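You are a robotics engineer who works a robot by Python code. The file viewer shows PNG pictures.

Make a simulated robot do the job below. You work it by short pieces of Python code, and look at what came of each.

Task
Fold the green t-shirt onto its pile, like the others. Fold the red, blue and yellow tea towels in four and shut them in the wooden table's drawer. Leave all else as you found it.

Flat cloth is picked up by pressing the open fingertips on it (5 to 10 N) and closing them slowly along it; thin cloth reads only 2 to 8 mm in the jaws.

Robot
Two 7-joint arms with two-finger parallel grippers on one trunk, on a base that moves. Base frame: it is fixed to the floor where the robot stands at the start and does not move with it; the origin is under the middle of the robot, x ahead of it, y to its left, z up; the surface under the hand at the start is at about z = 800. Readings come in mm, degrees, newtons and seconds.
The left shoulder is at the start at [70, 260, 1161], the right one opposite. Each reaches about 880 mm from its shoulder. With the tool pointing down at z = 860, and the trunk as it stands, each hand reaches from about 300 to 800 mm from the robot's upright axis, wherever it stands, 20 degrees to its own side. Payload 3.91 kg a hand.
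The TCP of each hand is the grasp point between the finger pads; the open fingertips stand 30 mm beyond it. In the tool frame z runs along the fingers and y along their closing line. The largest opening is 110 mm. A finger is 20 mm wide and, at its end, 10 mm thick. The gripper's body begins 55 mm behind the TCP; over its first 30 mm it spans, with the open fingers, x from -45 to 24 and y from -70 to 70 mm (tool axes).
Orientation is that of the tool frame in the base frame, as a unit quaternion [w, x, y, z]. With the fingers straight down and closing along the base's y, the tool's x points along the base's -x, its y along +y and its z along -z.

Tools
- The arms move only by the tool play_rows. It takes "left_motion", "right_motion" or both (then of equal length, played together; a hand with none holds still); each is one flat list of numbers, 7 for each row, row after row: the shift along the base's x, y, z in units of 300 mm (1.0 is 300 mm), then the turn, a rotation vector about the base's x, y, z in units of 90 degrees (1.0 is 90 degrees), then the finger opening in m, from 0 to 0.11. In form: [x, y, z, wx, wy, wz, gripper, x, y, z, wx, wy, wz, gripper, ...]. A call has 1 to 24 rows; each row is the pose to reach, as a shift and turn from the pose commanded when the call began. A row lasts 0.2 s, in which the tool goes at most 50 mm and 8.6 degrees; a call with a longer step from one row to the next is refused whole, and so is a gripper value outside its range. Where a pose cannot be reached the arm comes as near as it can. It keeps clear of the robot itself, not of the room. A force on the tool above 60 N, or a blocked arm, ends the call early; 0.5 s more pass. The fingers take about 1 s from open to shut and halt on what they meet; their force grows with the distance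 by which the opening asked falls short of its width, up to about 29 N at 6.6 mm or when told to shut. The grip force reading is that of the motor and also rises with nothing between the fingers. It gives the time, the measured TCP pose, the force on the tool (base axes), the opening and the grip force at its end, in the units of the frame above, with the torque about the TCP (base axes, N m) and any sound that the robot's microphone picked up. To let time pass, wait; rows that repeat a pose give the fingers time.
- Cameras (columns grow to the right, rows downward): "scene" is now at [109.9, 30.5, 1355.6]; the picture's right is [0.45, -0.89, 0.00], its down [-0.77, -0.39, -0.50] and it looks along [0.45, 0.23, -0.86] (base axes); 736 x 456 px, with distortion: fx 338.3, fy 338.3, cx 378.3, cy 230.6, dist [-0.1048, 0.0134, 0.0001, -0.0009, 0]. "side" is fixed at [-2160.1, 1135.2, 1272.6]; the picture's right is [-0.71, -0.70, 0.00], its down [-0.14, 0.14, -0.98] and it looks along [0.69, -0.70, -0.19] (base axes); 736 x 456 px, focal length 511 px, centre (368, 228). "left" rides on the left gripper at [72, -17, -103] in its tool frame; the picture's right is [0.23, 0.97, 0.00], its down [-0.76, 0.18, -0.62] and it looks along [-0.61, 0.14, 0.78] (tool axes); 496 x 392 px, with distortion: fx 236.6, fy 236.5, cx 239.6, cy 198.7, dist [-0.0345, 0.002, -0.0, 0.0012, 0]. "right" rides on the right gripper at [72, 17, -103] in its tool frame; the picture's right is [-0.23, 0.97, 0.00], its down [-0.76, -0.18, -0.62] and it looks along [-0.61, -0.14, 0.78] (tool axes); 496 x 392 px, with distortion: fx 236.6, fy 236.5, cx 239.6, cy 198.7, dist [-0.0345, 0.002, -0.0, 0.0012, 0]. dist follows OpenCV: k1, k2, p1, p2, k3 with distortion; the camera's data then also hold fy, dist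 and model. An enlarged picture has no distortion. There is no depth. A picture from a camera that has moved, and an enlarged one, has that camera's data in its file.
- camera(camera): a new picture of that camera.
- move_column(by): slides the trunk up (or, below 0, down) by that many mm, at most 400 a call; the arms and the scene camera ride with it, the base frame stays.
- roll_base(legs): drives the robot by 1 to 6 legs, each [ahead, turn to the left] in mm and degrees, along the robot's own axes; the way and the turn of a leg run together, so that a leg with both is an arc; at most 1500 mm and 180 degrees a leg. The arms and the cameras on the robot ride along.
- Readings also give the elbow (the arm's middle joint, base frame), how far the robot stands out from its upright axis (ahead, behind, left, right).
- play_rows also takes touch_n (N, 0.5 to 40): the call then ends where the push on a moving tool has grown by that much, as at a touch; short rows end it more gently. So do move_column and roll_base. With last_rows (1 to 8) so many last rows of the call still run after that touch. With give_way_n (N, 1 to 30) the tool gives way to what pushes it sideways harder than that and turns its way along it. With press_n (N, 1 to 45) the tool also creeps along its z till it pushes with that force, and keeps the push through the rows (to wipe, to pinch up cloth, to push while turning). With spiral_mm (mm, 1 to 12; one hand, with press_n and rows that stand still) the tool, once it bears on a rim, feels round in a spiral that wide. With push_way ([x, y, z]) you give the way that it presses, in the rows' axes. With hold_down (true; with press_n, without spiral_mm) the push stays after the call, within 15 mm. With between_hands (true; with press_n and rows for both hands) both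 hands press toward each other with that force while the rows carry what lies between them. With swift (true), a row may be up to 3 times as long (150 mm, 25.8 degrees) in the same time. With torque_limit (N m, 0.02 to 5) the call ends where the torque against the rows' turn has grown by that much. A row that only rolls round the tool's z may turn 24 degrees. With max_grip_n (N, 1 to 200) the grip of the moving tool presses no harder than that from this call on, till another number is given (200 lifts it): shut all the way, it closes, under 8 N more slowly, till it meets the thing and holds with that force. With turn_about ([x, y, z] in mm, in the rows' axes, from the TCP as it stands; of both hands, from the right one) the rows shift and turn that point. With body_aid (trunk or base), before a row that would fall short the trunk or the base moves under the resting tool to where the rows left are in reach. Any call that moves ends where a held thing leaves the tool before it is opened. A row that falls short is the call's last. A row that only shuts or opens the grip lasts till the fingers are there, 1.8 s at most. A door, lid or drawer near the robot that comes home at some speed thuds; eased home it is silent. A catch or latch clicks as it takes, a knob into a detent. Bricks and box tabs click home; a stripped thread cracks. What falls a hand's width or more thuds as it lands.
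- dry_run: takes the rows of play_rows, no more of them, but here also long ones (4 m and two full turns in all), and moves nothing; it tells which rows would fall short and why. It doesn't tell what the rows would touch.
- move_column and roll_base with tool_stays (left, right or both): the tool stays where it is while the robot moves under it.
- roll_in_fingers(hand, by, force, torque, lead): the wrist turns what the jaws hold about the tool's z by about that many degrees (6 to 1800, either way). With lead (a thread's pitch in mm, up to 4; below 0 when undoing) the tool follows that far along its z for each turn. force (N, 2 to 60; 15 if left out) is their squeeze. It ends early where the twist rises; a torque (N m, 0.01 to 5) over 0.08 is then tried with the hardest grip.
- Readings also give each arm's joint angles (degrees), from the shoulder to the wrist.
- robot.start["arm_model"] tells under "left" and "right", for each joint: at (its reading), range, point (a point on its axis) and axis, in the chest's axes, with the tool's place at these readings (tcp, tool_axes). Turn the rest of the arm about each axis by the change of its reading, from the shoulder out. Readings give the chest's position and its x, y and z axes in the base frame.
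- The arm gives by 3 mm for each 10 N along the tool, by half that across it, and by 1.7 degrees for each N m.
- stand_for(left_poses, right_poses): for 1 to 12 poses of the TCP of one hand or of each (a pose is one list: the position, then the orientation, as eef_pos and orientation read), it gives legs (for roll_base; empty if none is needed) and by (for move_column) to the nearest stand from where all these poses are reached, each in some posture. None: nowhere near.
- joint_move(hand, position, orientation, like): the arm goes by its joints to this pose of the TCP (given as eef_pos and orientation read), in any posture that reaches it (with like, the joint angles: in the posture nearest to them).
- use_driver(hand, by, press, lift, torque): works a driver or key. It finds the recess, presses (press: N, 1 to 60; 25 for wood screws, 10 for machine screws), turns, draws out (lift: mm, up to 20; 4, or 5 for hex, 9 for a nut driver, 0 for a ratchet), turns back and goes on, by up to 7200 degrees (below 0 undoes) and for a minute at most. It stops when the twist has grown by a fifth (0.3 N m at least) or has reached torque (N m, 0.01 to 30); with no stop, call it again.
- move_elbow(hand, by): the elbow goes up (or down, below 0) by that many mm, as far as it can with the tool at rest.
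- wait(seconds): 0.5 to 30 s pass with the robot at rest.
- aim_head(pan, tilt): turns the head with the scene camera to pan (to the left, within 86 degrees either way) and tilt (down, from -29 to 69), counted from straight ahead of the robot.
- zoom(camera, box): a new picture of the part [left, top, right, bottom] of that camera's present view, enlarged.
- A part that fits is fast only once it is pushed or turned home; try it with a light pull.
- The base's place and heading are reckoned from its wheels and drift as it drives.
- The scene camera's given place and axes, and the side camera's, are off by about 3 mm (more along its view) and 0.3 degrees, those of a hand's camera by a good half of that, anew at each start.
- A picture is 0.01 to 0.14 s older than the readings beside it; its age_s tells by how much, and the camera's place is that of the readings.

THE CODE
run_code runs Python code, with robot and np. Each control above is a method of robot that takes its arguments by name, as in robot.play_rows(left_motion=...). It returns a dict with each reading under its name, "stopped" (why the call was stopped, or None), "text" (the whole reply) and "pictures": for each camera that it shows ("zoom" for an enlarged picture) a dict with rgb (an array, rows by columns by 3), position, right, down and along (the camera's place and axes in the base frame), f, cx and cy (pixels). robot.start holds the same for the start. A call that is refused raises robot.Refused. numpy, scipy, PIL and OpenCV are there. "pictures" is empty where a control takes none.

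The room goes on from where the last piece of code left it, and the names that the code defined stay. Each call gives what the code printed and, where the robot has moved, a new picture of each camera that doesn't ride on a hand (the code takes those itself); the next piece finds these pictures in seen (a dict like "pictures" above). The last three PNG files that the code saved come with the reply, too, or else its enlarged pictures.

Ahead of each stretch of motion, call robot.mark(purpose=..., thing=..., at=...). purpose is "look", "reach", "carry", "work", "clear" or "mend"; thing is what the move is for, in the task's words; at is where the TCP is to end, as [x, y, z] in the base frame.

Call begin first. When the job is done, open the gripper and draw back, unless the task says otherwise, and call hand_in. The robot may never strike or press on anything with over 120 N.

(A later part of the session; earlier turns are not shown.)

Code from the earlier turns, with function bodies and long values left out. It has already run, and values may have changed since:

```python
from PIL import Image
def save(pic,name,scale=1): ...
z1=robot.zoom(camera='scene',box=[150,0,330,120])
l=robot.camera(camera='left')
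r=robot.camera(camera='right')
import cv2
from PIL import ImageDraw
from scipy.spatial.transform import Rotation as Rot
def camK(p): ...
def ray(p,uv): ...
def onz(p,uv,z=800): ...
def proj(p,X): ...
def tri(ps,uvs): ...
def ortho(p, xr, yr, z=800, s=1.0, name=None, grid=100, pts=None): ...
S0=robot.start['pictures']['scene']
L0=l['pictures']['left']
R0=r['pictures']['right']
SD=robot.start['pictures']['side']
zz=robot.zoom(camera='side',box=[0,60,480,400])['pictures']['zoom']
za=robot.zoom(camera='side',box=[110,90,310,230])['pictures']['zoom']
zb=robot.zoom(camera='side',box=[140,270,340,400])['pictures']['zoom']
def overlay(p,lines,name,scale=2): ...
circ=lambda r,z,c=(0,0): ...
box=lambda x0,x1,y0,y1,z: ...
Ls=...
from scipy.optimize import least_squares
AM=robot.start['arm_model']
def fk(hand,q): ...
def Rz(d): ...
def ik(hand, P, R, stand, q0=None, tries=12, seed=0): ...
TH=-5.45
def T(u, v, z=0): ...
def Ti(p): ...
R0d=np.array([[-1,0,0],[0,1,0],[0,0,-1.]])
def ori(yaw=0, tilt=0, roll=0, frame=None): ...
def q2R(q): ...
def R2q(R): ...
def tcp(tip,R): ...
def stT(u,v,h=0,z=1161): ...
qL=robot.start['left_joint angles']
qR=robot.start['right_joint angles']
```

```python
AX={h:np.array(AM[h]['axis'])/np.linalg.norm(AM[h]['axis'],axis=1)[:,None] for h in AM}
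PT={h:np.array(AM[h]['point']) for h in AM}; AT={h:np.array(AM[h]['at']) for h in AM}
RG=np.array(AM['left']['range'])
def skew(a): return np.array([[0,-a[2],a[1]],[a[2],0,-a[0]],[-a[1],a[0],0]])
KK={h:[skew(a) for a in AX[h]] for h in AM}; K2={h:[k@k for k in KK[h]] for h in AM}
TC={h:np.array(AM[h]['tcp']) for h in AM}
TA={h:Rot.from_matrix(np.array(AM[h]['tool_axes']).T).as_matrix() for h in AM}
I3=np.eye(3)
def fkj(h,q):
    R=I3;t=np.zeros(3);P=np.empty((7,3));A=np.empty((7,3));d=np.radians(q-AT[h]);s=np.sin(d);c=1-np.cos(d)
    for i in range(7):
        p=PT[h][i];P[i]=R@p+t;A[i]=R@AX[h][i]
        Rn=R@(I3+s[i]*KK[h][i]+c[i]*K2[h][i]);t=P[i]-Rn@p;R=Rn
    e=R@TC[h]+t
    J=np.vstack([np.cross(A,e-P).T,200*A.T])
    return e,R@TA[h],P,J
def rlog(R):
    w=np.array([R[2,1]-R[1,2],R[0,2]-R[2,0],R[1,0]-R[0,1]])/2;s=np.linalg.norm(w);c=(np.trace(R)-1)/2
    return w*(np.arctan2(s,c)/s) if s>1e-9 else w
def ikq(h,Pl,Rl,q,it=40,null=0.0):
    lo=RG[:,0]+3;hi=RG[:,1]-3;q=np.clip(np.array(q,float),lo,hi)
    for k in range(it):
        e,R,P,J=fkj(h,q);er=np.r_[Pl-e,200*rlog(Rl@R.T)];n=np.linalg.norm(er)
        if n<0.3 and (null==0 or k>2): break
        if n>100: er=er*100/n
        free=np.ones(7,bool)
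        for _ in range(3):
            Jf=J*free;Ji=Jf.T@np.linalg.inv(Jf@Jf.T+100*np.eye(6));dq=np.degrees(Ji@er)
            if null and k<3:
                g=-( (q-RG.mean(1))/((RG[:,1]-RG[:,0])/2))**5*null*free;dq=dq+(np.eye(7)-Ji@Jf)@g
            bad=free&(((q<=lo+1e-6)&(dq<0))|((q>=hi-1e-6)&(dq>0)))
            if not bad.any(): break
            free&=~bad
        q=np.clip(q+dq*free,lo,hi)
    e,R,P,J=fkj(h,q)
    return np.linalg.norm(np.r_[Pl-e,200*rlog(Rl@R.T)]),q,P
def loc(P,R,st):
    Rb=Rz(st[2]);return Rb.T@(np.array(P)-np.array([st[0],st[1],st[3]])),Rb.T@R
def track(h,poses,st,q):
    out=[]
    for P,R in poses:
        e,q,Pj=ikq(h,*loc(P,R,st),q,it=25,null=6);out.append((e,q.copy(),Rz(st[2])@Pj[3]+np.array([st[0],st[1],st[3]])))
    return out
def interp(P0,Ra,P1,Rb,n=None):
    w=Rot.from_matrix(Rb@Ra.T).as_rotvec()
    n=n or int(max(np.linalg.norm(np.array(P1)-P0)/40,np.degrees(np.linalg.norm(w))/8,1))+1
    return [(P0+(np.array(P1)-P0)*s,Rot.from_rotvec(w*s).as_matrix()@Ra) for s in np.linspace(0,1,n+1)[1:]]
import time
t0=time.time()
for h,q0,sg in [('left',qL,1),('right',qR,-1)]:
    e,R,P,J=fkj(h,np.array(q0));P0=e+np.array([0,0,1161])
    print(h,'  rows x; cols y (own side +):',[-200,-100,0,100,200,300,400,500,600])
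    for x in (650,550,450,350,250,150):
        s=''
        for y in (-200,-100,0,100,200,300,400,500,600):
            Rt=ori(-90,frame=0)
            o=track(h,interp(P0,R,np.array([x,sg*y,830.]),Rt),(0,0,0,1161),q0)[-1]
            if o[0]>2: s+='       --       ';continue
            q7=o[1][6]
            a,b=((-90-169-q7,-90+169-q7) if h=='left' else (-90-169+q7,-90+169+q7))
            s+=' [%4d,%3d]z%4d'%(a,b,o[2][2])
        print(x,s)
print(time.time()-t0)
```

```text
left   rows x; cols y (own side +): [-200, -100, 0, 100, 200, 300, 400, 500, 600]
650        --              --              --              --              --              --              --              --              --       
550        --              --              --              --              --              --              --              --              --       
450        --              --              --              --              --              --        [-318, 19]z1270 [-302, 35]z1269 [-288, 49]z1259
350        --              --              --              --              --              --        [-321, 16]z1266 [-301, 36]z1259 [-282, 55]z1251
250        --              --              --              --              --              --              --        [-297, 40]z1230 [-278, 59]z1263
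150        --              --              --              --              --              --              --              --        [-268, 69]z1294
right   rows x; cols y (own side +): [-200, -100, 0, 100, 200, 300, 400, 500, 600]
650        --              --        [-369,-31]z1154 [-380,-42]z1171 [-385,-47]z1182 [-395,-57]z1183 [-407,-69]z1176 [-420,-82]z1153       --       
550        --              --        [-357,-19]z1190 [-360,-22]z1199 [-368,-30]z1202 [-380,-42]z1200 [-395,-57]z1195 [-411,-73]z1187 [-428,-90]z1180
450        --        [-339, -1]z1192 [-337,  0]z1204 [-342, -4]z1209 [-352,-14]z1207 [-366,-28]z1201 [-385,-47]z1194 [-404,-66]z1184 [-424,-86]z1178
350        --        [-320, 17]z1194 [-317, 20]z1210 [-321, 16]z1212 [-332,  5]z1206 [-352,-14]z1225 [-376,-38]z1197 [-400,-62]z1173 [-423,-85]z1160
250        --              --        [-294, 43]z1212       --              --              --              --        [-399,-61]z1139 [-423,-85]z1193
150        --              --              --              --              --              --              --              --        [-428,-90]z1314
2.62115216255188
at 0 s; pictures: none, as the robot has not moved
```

```python
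state=robot.start
def cur(h): return np.array(state[h+'_eef_pos'],float),q2R(state[h+'_orientation'])
def mkrows(h,poses,grips,base=None):
    P0,Ra=base or cur(h);out=[]
    for (P,R),g in zip(poses,grips):
        out+=list((np.array(P)-P0)/300)+list(np.degrees(Rot.from_matrix(R@Ra.T).as_rotvec())/90)+[float(np.clip(g,0,110))/1000]
    return [float(a) for a in out]
ps=[(tcp(T(305,478,800),ori(0,10)),ori(0,10)),(tcp(T(510,478,1000),ori(0,0)),ori(0,0)),(tcp(T(650,478,820),ori(0,0)),ori(0,0)),(tcp(T(450,0,820),ori(0,0)),ori(0,0))]
print(robot.dry_run(left_motion=mkrows('left',ps,[40]*4))['text'])
ps=[(tcp(T(420,-20,800),ori(0,10)),ori(0,10)),(tcp(T(510,-20,900),ori(0,0)),ori(0,0)),(tcp(T(600,-20,820),ori(0,0)),ori(0,0))]
print(robot.dry_run(right_motion=mkrows('right',ps,[40]*3))['text'])
def feas(h,P,R,st=(0,0,0,1161),n=40,seed=0):
    rs=np.random.RandomState(seed);Pl,Rl=loc(P,R,st);o=[]
    for k in range(n):
        e,q,Pj=ikq(h,Pl,Rl,rs.uniform(RG[:,0],RG[:,1]),it=30)
        if e<1: o.append((q,Rz(st[2])@Pj[3]+np.array([st[0],st[1],st[3]])))
    return o
for x,y in [(450,260),(600,260),(450,0),(300,260),(450,-150),(350,-300)]:
    o=feas('left',[x,y,830],ori(-90,frame=0),n=80)+feas('left',[x,y,830],ori(90,frame=0),n=80)
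    o.sort(key=lambda a:a[1][2]);print(x,y,len(o))
    for q,el in o[::max(1,len(o)//7)]: print('   ',np.round(q),np.round(el))
```

```text
left hand would fall short: row 3, 4 (row 3: joint 1, 2 at its end (1 is at the shoulder); short by 121.0 mm and 0.0 degrees; the last pose is in reach with the trunk moved by 100.0 mm; with body_aid the robot looks for a place from which the rows are in reach)
right hand would fall short: row 3 (row 3: joint 3, 7 at its end (1 is at the shoulder); short by 20.0 mm and 0.0 degrees; another posture of the arm reaches the last pose; with body_aid the robot looks for a place from which the rows are in reach)
450 260 21
    [  86.   40.  -99.  116.  -81.   -7. -104.] [ 379.  479. 1137.]
    [  87.   40. -100.  116.  -80.   -7. -104.] [ 380.  478. 1141.]
    [  88.   40. -101.  116.  -79.   -7. -104.] [ 380.  478. 1143.]
    [  89.   39. -102.  116.  -78.   -7. -104.] [ 381.  477. 1147.]
    [ 100.   36. -121.  117.  -64.   -4. -102.] [ 390.  461. 1201.]
    [ 104.   33. -129.  118.  -57.   -3. -101.] [ 393.  448. 1224.]
    [ 112.   27. -143.  118.  -43.   -1.   82.] [ 401.  414. 1267.]
600 260 45
    [  86.   27.  -97.   73.  -81.   -1. -134.] [ 420.  405. 1134.]
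    [  86.   27.  -97.   73.  -81.   -1. -134.] [ 420.  405. 1135.]
    [  87.   27.  -99.   73.  -80.    0. -133.] [ 420.  404. 1139.]
    [ 104.   20. -138.   81.  -49.   19. -117.] [ 428.  369. 1227.]
    [105. -19. 141.  82.  45.  20. -65.] [ 428.  158. 1235.]
    [106. -18. 143.  82.  43.  21. -66.] [ 428.  162. 1239.]
    [106. -18. 144.  82.  43.  21. -66.] [ 428.  163. 1240.]
    [106. -18. 144.  82.  43.  21. 114.] [ 428.  163. 1240.]
450 0 25
    [ 87.   0. -99.  95. -81.  -4. -85.] [ 448.  230. 1136.]
    [  87.    0. -100.   95.  -81.   -4.  -85.] [ 448.  230. 1137.]
    [  89.   -0. -103.   96.  -77.   -2.  -84.] [ 448.  228. 1149.]
    [  92.   -1. -107.   97.  -72.    0.  -82.] [ 448.  224. 1167.]
    [ 101.   -5. -120.   99.  -58.    6.  -78.] [ 441.  203. 1216.]
    [ 106.   -7. -127.  100.  -49.    9.  -74.] [ 433.  186. 1242.]
    [ 108.   -9. -131.  100.  -45.   10.  107.] [ 429.  177. 1253.]
    [ 109.  -10. -133.  101.  -42.   11.  -72.] [ 425.  171. 1261.]
    [ 114.  -15. -141.  102.  -31.   13.  112.] [ 410.  145. 1283.]
300 260 0
450 -150 0
350 -300 0
at 0 s; pictures: scene, side
```

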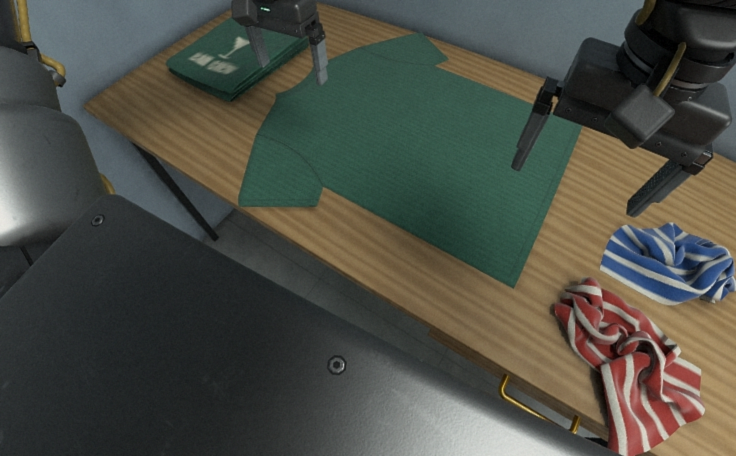

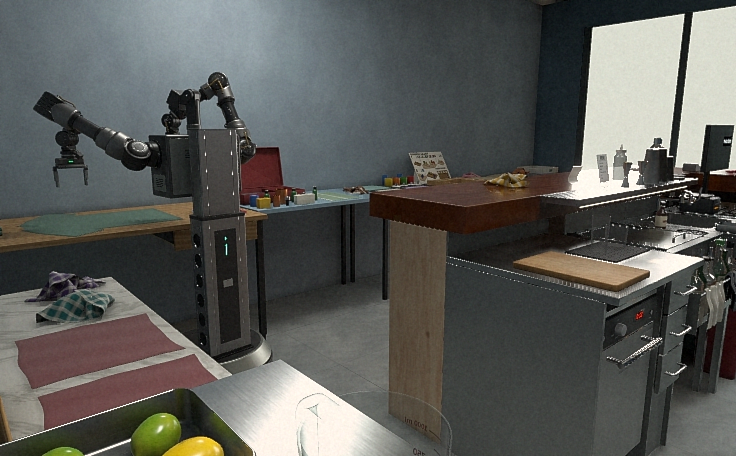

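```python
rs=np.random.RandomState(0);N=3000000;h='right'
Q=np.c_[rs.uniform(0,167,N),rs.uniform(-20,85,N),rs.uniform(-144,20,N),rs.uniform(5,141,N)]
def rotv(a,ang,V):
    c=np.cos(ang)[:,None];s=np.sin(ang)[:,None]
    return V*c+np.cross(a,V)*s+a*(V@a)[:,None]*(1-c)
W=np.tile(PT[h][5],(N,1));A5=np.tile(AX[h][4],(N,1));A6=np.tile(AX[h][5],(N,1))
for i in (3,2,1,0):
    ang=np.radians(Q[:,i]-AT[h][i]);W=rotv(AX[h][i],ang,W-PT[h][i])+PT[h][i];A5=rotv(AX[h][i],ang,A5);A6=rotv(AX[h][i],ang,A6)
z0=TA[h][:,2];print(z0@AX[h][4],z0@AX[h][5],AX[h][4]@AX[h][5])
# direction at q5=q6=0
zz0=Rot.from_rotvec(AX[h][5]*np.radians(-AT[h][5])).apply(z0);print(zz0,AX[h][4], np.cross(AX[h][4],zz0)@AX[h][5])
```

```text
-0.676072133304618 -1.0235783209637991e-05 7.444818569810455e-05
[ 0.60109189  0.31326222 -0.73522468] [0.65239106 0.33909535 0.67779071] 0.9999999961960637
at 0 s; pictures: none, as the robot has not moved
```

```python
Z0=np.tile(Rot.from_rotvec(AX[h][4]*np.radians(-AT[h][4])).apply(zz0),(N,1));P5=np.tile(PT[h][4],(N,1));EL=np.tile(PT[h][3],(N,1))
for i in (3,2,1,0):
    ang=np.radians(Q[:,i]-AT[h][i]);P5=rotv(AX[h][i],ang,P5-PT[h][i])+PT[h][i];Z0=rotv(AX[h][i],ang,Z0);EL=rotv(AX[h][i],ang,EL-PT[h][i])+PT[h][i]
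def reach(d):
    d=np.array(d,float);k=A5@d;m=d-k[:,None]*A5;m/=np.linalg.norm(m,axis=1)[:,None]
    out=[]
    for sg in (1,-1):
        mm=m*sg;q5=np.degrees(np.arctan2(np.einsum('ij,ij->i',np.cross(Z0,mm),A5),np.einsum('ij,ij->i',Z0,mm)))
        q6=np.degrees(np.arctan2(np.abs(k),mm@d));ok=(abs(q5)<81)&(q6<112)
        out.append((P5+77.5*mm+220*d)[ok])
    return np.vstack(out)   # fingertip
import matplotlib;matplotlib.use('Agg');import matplotlib.pyplot as plt
fig,ax=plt.subplots(4,4,figsize=(15,14))
for j,t in enumerate((-30,0,30,60)):
    X=reach(ori(0,t,frame=0)[:,2])
    for i,dz in enumerate((-460,-360,-260,-60)):
        m=abs(X[:,2]-dz)<12;a=ax[i,j];a.plot(-X[m,1],X[m,0],',');a.set_xlim(-500,900);a.set_ylim(0,1000);a.grid();a.set_title(f'tilt {t} tip dz {dz}');a.set_aspect(1)
plt.tight_layout();plt.savefig('ws.png',dpi=100)
```

```text
Traceback (most recent call last):
  File "code9", line 13, in <module>
    import matplotlib;matplotlib.use('Agg');import matplotlib.pyplot as plt
    ^^^^^^^^^^^^^^^^^
ModuleNotFoundError: No module named 'matplotlib'
at 0 s; pictures: none, as the robot has not moved
```

```python
I=Image.new('RGB',(4*360,4*260),'white');D=ImageDraw.Draw(I)
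for j,t in enumerate((-30,0,30,60)):
    X=reach(ori(0,t,frame=0)[:,2])
    for i,dz in enumerate((-460,-360,-260,-60)):
        m=abs(X[:,2]-dz)<12;ox=j*360+125;oy=i*260+252
        for p in X[m][:40000]: D.point((ox-p[1]/4,oy-p[0]/4),fill=(60,100,220))
        for g in range(-400,901,200): D.line([(ox+g/4,oy),(ox+g/4,oy-250)],fill=(150,150,150));D.text((ox+g/4+1,oy-10),str(g),fill='black')
        for g in range(0,1001,200): D.line([(ox-120,oy-g/4),(ox+225,oy-g/4)],fill=(150,150,150));D.text((ox-120,oy-g/4),str(g),fill='black')
        D.text((ox-80,oy-245),f'tilt {t} tip dz {dz}',fill='red')
I.save('ws.png')
```

```text
at 0 s; pictures: ws.png
```

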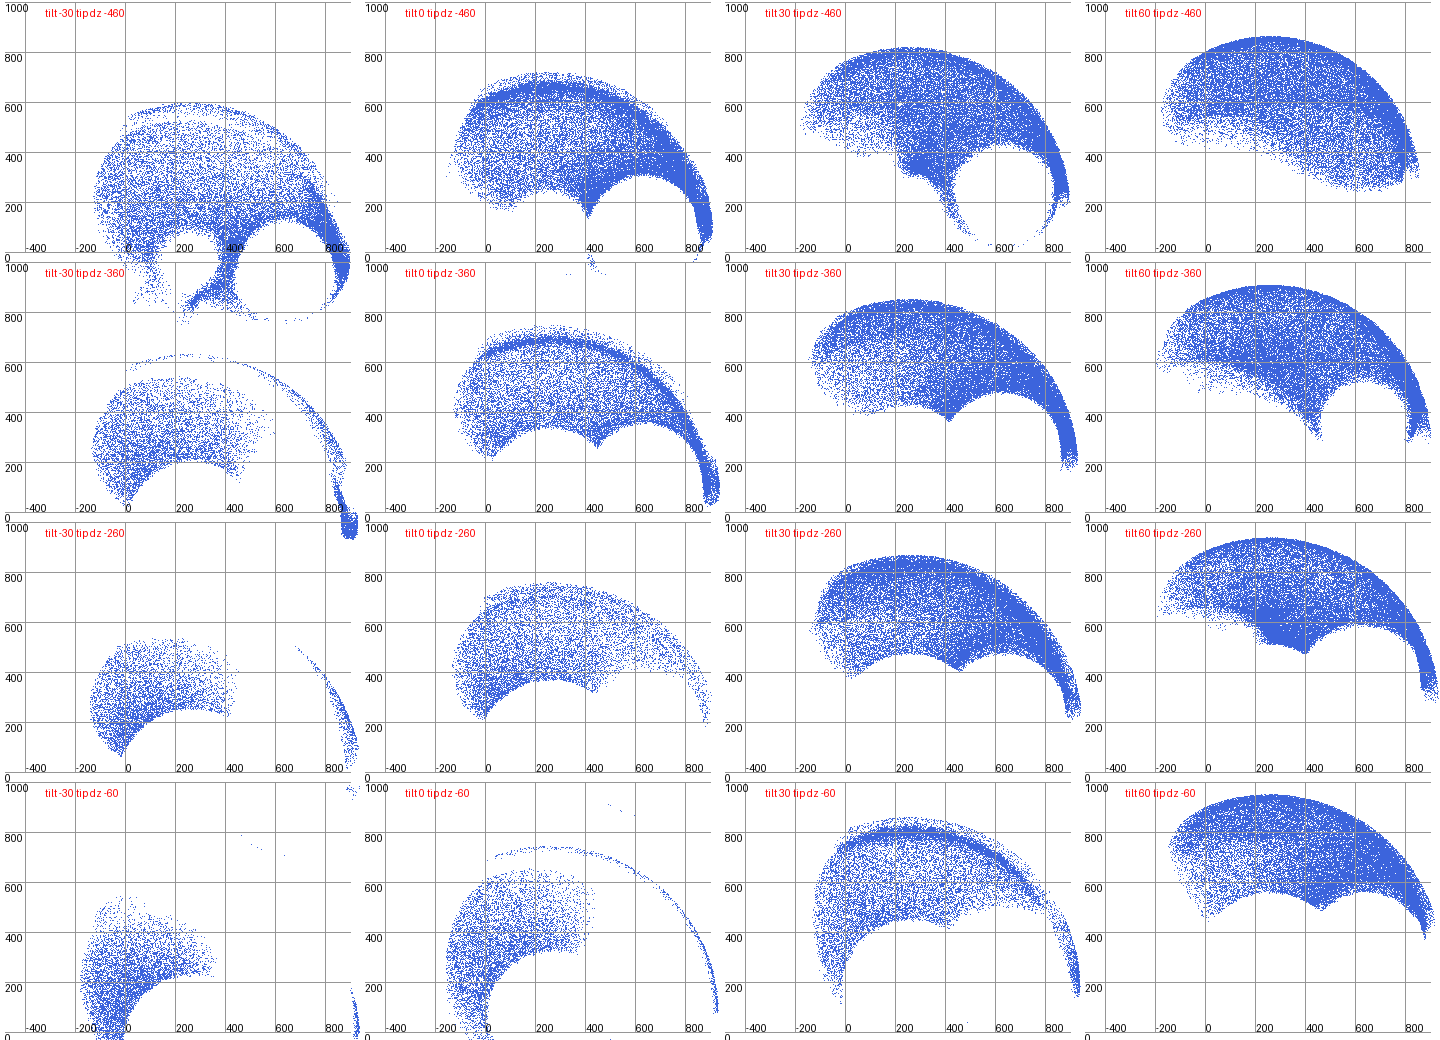

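```python
def oriC(tilt=0,roll=0,yaw=0,spin=180,frame=None):
    # as ori, then spun about the tool's own axis (spin 180: hand camera on the far side)
    return ori(yaw,tilt,roll,frame)@Rz(-spin)
def stand():
    x,y,hd=state['robot x, y, heading'];return (x,y,hd,state['chest position'][2])
def upd(r,show=True):
    global state
    state=r
    if show:
        print('t=%.1f'%r['clock'],'stopped:',r['stopped'],'| base uv',np.round(Ti([*r['robot x, y, heading'][:2],0])[:2]),'hd %.1f'%(r['robot x, y, heading'][2]-TH),'chest z',r['chest position'][2])
        for h in ('left','right'):
            P,R=cur(h);print('  ',h,'tip uvz',np.round(Ti(P+30*R[:,2]),1),'F',r[h+'_wrist_force'],'gap',r[h+'_finger_gap'],'grip',r[h+'_grasp_force'],'q',np.round(r[h+'_joint angles']).astype(int))
        ex=[l for l in r['text'].split('\n') if not l.split(':')[0].startswith(('left_','right_','clock','trunk','robot x','stands','chest','head'))]
        if ex: print('  ',ex)
    return r
def TP(u,v,z,R): return (tcp(T(u,v,z),R),R)
def chk(h,poses,st=None,q=None,step=1):
    st=st or stand();q=state[h+'_joint angles'] if q is None else q
    o=track(h,poses,st,q);e=[a[0] for a in o]
    print(h,'max err %.1f at %d/%d'%(max(e),int(np.argmax(e)),len(e)),'end q',np.round(o[-1][1]).astype(int),'elbow z min %.0f'%min(a[2][2] for a in o),'elbow v',np.round([min(Ti(a[2])[1] for a in o),max(Ti(a[2])[1] for a in o)]))
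    return o[-1][1]
def best(h,P,R,st=None,q0=(100,35,-115,110,-60,0,0)):
    st=st or stand();q=np.array(q0,float)
    for k in range(8): e,q,Pj=ikq(h,*loc(P,R,st),q,it=30,null=8)
    return e,q
for tl in (0,10,15):
    print(tl,best('left',*TP(314,478,800,oriC(tl))),best('left',*TP(314,478,900,oriC(tl))))
e,qa=best('left',*TP(314,478,800,oriC(0)))
ps=[TP(510-196*np.cos(a),478,805+160*np.sin(a),oriC(15*a/np.pi)) for a in np.linspace(0,np.pi,15)]
chk('left',ps,q=qa)
e,qb=best('right',*TP(420,-20,800,oriC(15)));print(e,qb)
ps=[TP(510-90*np.cos(a),-20,805+75*np.sin(a),oriC(15-25*a/np.pi)) for a in np.linspace(0,np.pi,15)]
chk('right',ps,q=qb)
```

```text
0 (np.float64(0.046098199817075136), array([  94.2786373 ,   73.05314259, -111.36717077,  125.05546551,
        -75.00010578,   -8.76368639,  -44.72971608])) (np.float64(0.0786134096443144), array([ 126.43988097,   71.98542306, -127.73911974,  131.08072224,
        -81.        ,    6.24963979,  -39.35379828]))
10 (np.float64(0.05091300586947847), array([  87.53742587,   80.07799409, -105.03043533,  131.11267761,
        -69.41315685,  -18.56384379,  -47.56367998])) (np.float64(0.1315400900775102), array([ 125.52983729,   80.0008591 , -122.69801041,  137.92902571,
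        -81.        ,   -2.0919202 ,  -38.79327674]))
15 (np.float64(0.04900665290753219), array([  83.49321686,   83.54481179, -102.65687748,  133.47471139,
        -64.46458279,  -23.45308374,  -50.76319301])) (np.float64(0.19056631550003117), array([ 120.86317268,   84.25537657, -116.23640074,  140.98485221,
        -81.        ,   -6.2413346 ,  -39.40702267]))
left max err 0.2 at 14/15 end q [  88   20 -124   25  -55   27  -76] elbow z min 1130 elbow v [402. 632.]
0.04534247689725721 [  99.31652875   -1.51331369 -119.16443337  121.72316577  -68.81837263
  -18.96705419   36.33885655]
right max err 0.1 at 14/15 end q [  95   -5 -126   52  -67   35  -25] elbow z min 1175 elbow v [-238. -162.]
at 0 s; pictures: none, as the robot has not moved
```

```python
def jm(h,P,R,like=None,purpose='reach',thing=''):
    robot.mark(purpose=purpose,thing=thing,at=[float(a) for a in P])
    kw=dict(hand=h,position=[float(a) for a in P],orientation=[float(a) for a in R2q(R)])
    if like is not None: kw['like']=[float(a) for a in like]
    return upd(robot.joint_move(**kw))
P,R=TP(330,478,910,oriC(0));e,q=best('left',P,R);print(e,q)
jm('left',P,R,q,thing='green t-shirt, near sleeve')
P,R=TP(415,-20,910,oriC(10));e,q=best('right',P,R);print(e,q)
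jm('right',P,R,q,thing='green t-shirt, near hem corner')
def cam(c): return robot.camera(camera=c)['pictures'][c]
def zm(c,box): return robot.zoom(camera=c,box=[int(a) for a in box])['pictures']['zoom']
L1=cam('left');R1=cam('right');save(L1,'l.png',2);save(R1,'r.png',2)
```

```text
0.06713918707664689 [ 126.47634141   69.77810432 -126.78685291  128.2599613   -81.
    8.06053476  -40.15735184]
t=6.1 stopped: None | base uv [-1.  0.] hd 5.4 chest z 1161.1
   left tip uvz [329.9 478.3 909.8] F [0.1, 0.0, -0.3] gap 110.0 grip 0.1 q [ 130   69 -132  128  -78    8  -40]
   right tip uvz [ 386.5  -14.8 1092.3] F [0.1, 0.2, 0.3] gap 110.0 grip 0.0 q [ 154    4 -126  119  -32   43 -153]
0.02762061700865001 [ 115.45855982    3.18997136 -111.49962753  125.98168444  -65.23625242
    1.43377115   35.30961416]
t=10.2 stopped: None | base uv [-1.  0.] hd 5.4 chest z 1161.5
   left tip uvz [330.1 478.2 909.7] F [0.1, 0.0, -0.2] gap 110.0 grip 0.0 q [ 130   69 -132  128  -78    8  -40]
   right tip uvz [415.  -19.8 909.6] F [0.0, 0.0, 0.2] gap 110.0 grip 0.1 q [ 116    3 -112  126  -64    2   36]
at 10 s; pictures: scene, side, l.png, r.png
```

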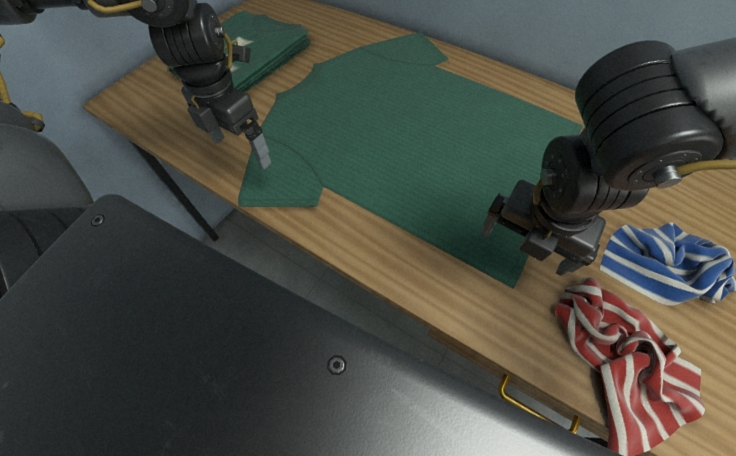

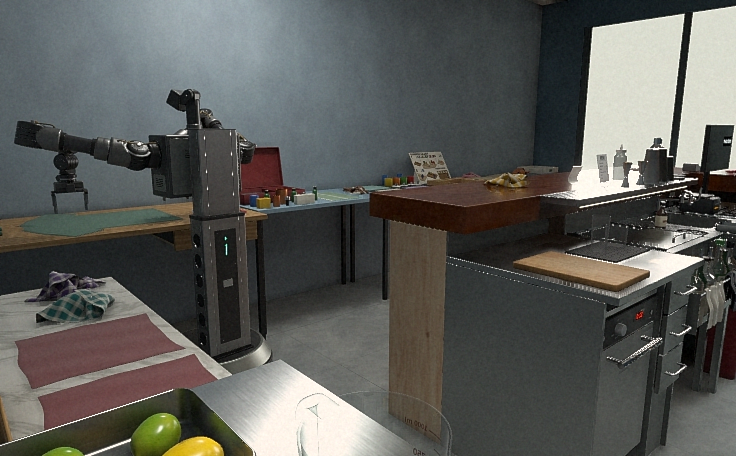

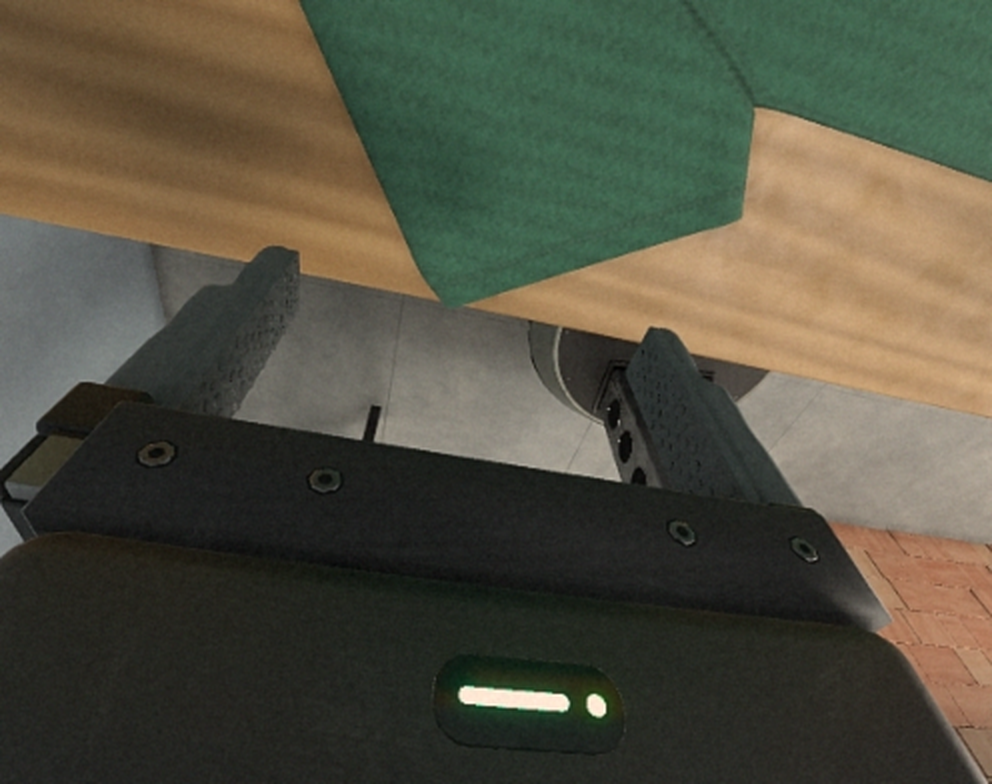

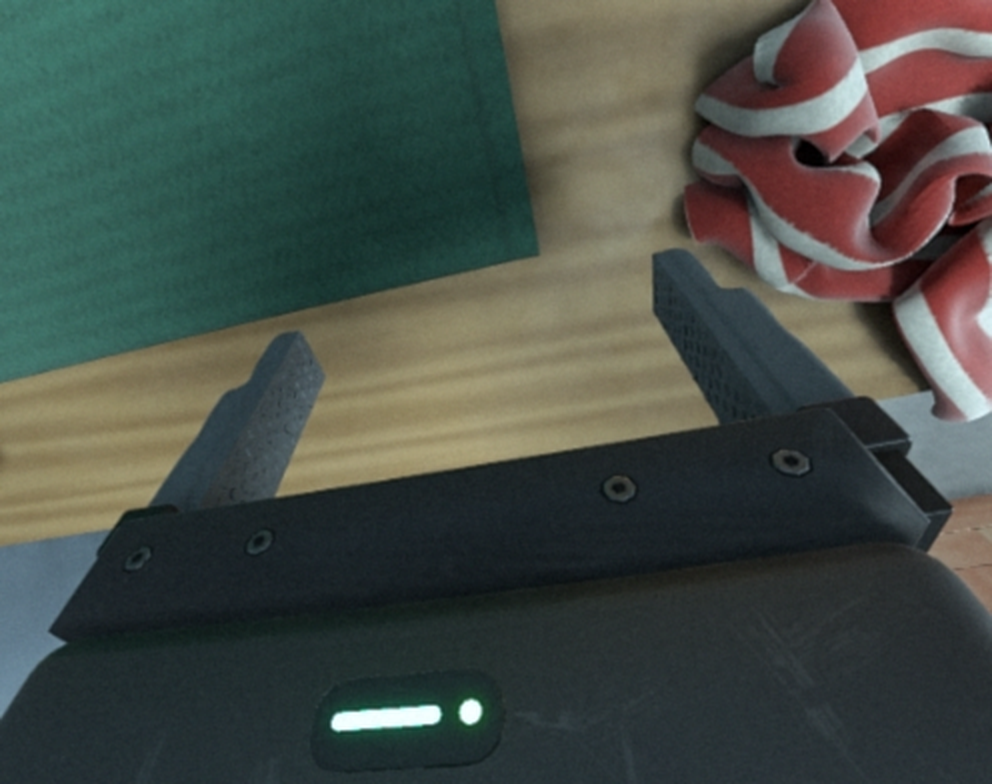

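```python
def px(p,uv,z=800,sc=1):
    uv=(np.array(uv,float)+0.5)/sc-0.5
    o=onz(p,uv,z);return np.round(o@Rz(-TH).T,1)
print('L',px(L1,[(452,308),(742,217),(755,105),(0,212),(990,415)],801,2))
print('R',px(R1,[(539,254),(0,381),(496,0),(0,547),(920,392)],801,2))
def orthoT(p,ur,vr,z=800,s=1.0,name=None,grid=50,pts=None,lines=None):
    us=np.arange(ur[1],ur[0],-1/s); vs=np.arange(vr[1],vr[0],-1/s)
    U,V=np.meshgrid(us,vs,indexing='ij')
    uv=proj(p,np.stack([U,V,np.full_like(U,z)],-1)@Rz(TH).T).astype(np.float32)
    im=cv2.remap(np.asarray(p['rgb']).astype(np.uint8),uv[...,0],uv[...,1],cv2.INTER_CUBIC)
    if name:
        I=Image.fromarray(im).convert('RGB');D=ImageDraw.Draw(I,'RGBA')
        if grid:
            for x in np.arange(np.ceil(ur[0]/grid)*grid,ur[1],grid):
                v=(ur[1]-x)*s;D.line([(0,v),(I.width,v)],fill=(255,255,255,60));D.text((2,v-11),str(int(x)),fill=(255,255,0,255))
            for y in np.arange(np.ceil(vr[0]/grid)*grid,vr[1],grid):
                u=(vr[1]-y)*s;D.line([(u,0),(u,I.height)],fill=(255,255,255,60));D.text((u+2,2),str(int(y)),fill=(255,255,0,255))
        for q in (pts if pts is not None else []):
            u=(vr[1]-q[1])*s;v=(ur[1]-q[0])*s;D.ellipse([u-3,v-3,u+3,v+3],outline=(255,0,255,255))
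        I.save(name)
    return im
ZP=zm('scene',[190,0,320,80]);save(ZP,'a.png',2)
ZP0=z1['pictures']['zoom'];save(ZP0,'b.png',2)
zs=zm('side',[0,200,80,250]);save(zs,'c.png',2)
```

```text
L [[273.9 480.6 801. ]
 [358.8 347.5 801. ]
 [404.6 369.4 801. ]
 [276.5 719.2 801. ]
 [280.6  96.1 801. ]]
R [[ 406.9  -45.6  801. ]
 [ 406.2  306.4  801. ]
 [ 515.8  -46.   801. ]
 [ 274.7  421.8  801. ]
 [ 279.5 -255.   801. ]]
at 10 s; pictures: a.png, b.png, c.png
```

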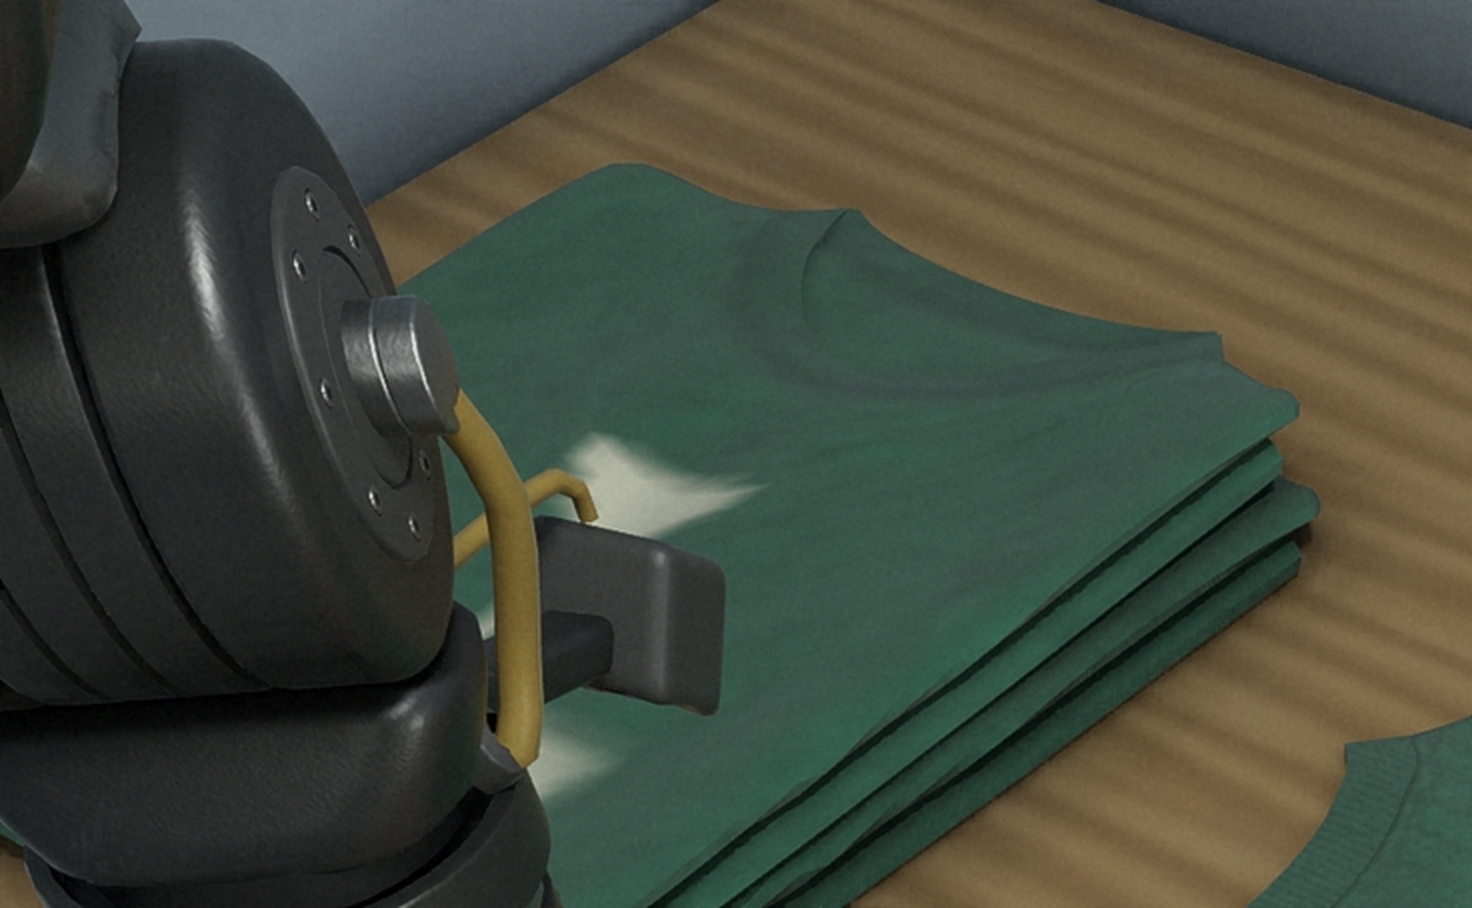

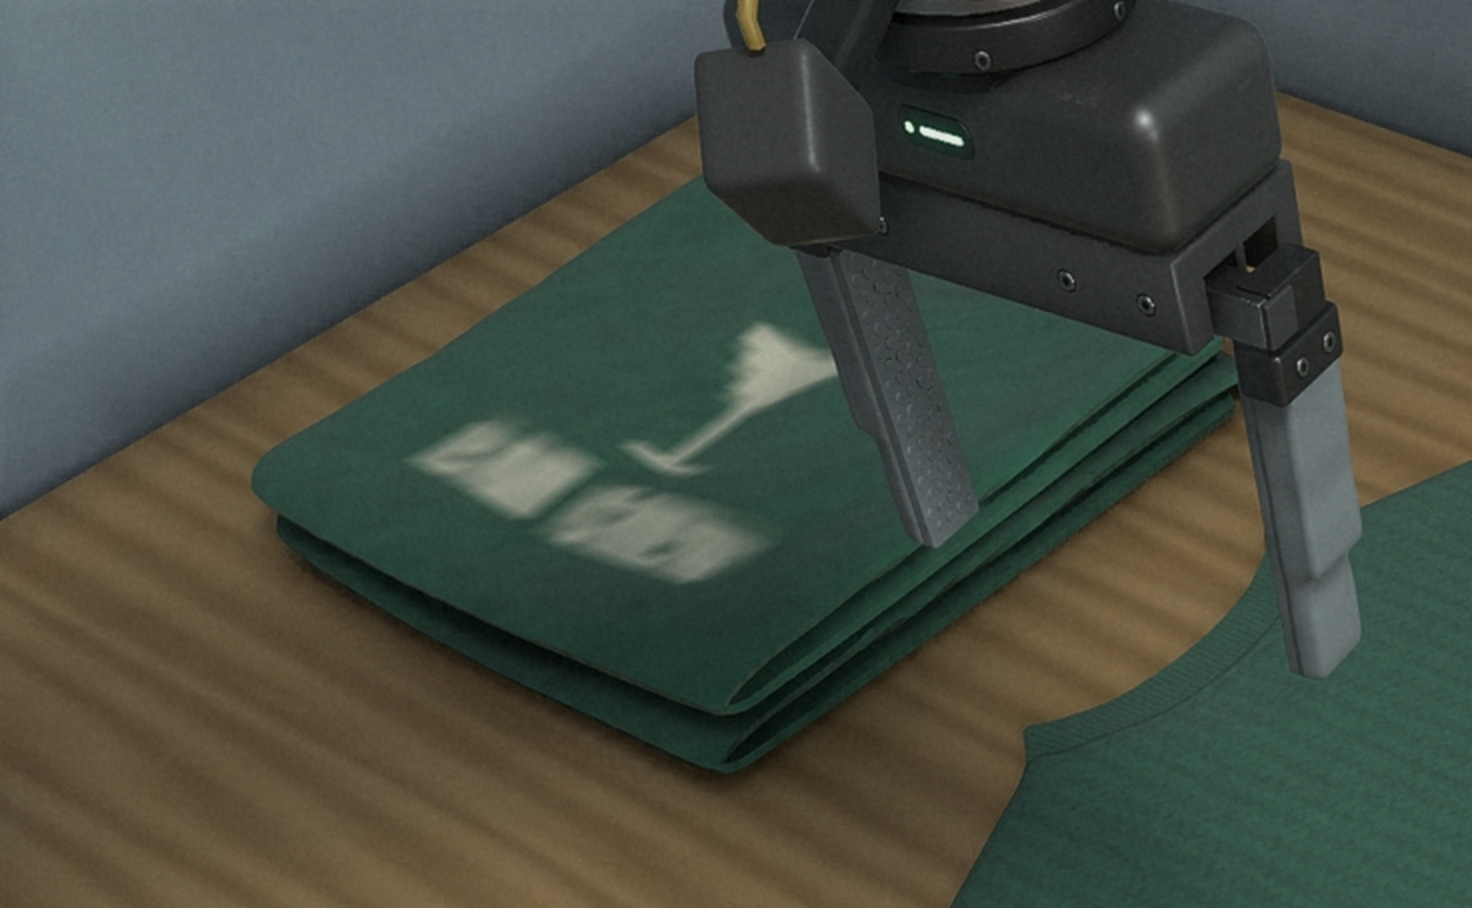

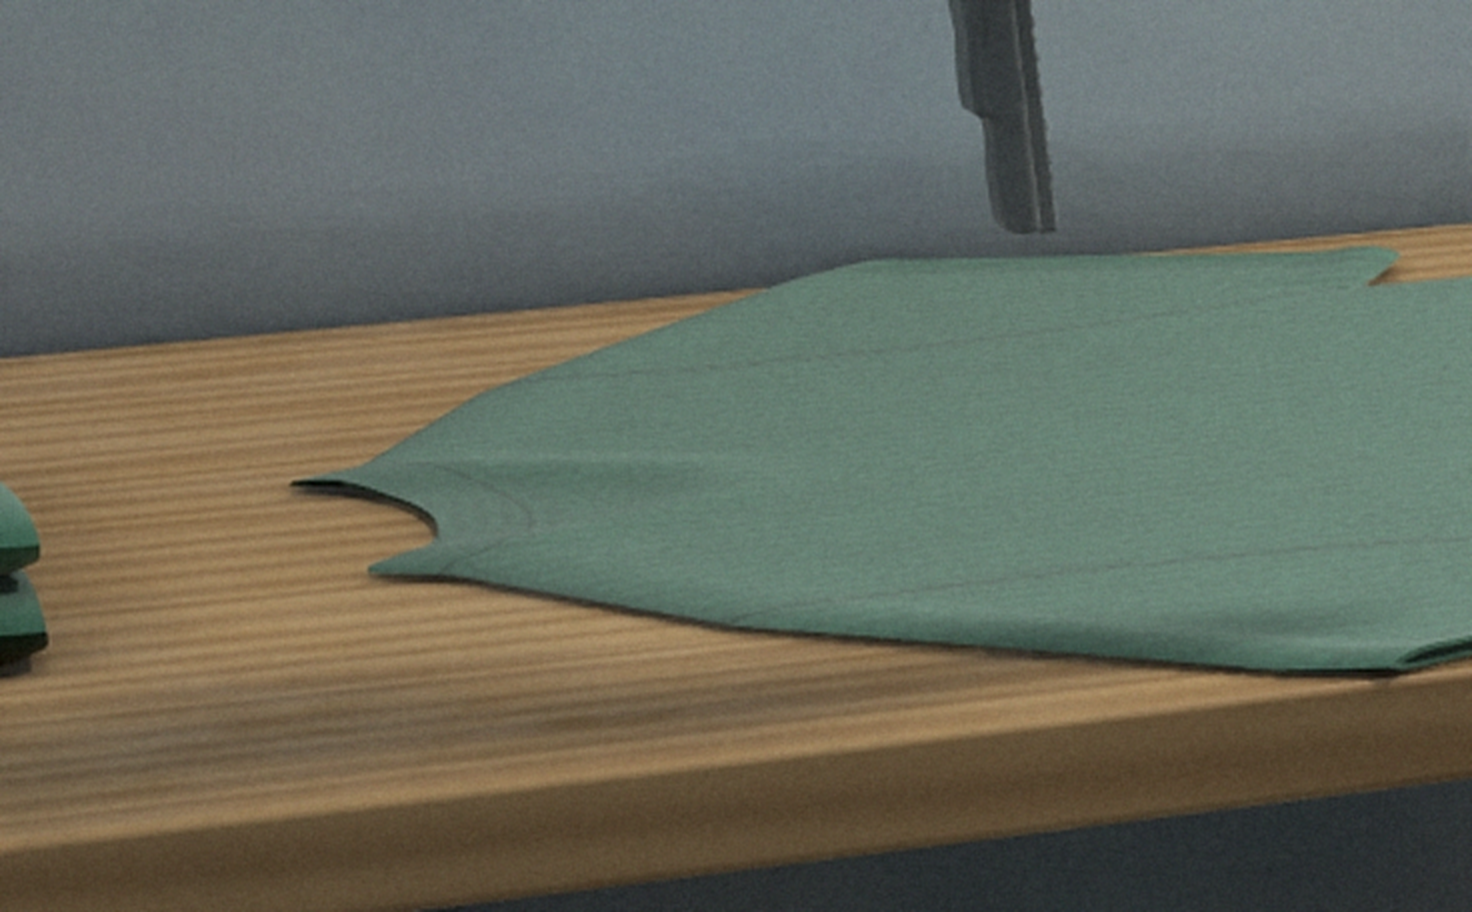

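```python
print('near right bottom',px(ZP0,[(730,772)],808,2),'top shirt near right',px(ZP0,[(728,714)],832,2),'near left',px(ZP0,[(251,480)],838,2),px(ZP0,[(277,525)],812,2))
print('far left',px(ZP,[(625,165)],845,2),'neck L',px(ZP,[(855,210)],843,2),'neck R',px(ZP,[(1218,334)],843,2),'far right',px(ZP,[(1298,408)],840,2),px(ZP,[(1300,570)],803,2))
print('table left edge',px(ZP0,[(0,520),(690,122)],800,2),'far edge',px(ZP,[(1100,2),(1470,130)],800,2))
print('tri',tri([ZP0,L0],[(730/2,772/2),(803/2,331/2)]),tri([ZP0,L0],[(728/2,714/2),(800/2,352/2)]))
orthoT(ZP0,(430,930),(650,1130),842,1.8,'a.png');orthoT(ZP,(430,930),(650,1130),842,1.8,'b.png')
orthoT(S0,(250,1080),(-120,720),802,1.2,'c.png')
```

```text
near right bottom [[496.8 726.6 808. ]] top shirt near right [[503.1 721.1 832. ]] near left [[500.5 984.2 838. ]] [[505.1 996.3 812. ]]
far left [[802.1 982.3 845. ]] neck L [[823.3 906.1 843. ]] neck R [[828.3 765.4 843. ]] far right [[813.7 724.  840. ]] [[795.2 717.2 803. ]]
table left edge [[ 452.3 1121.1  800. ]
 [ 852.7 1116.5  800. ]] far edge [[1038.1 1002.4  800. ]
 [1036.9  835.4  800. ]]
tri (array([553.84612144, 667.40802076, 819.31935222]), [3.8, 3.8]) (array([561.6760209 , 660.91328862, 840.46925768]), [1.2, 1.2])
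at 10 s; pictures: a.png, b.png, c.png
```

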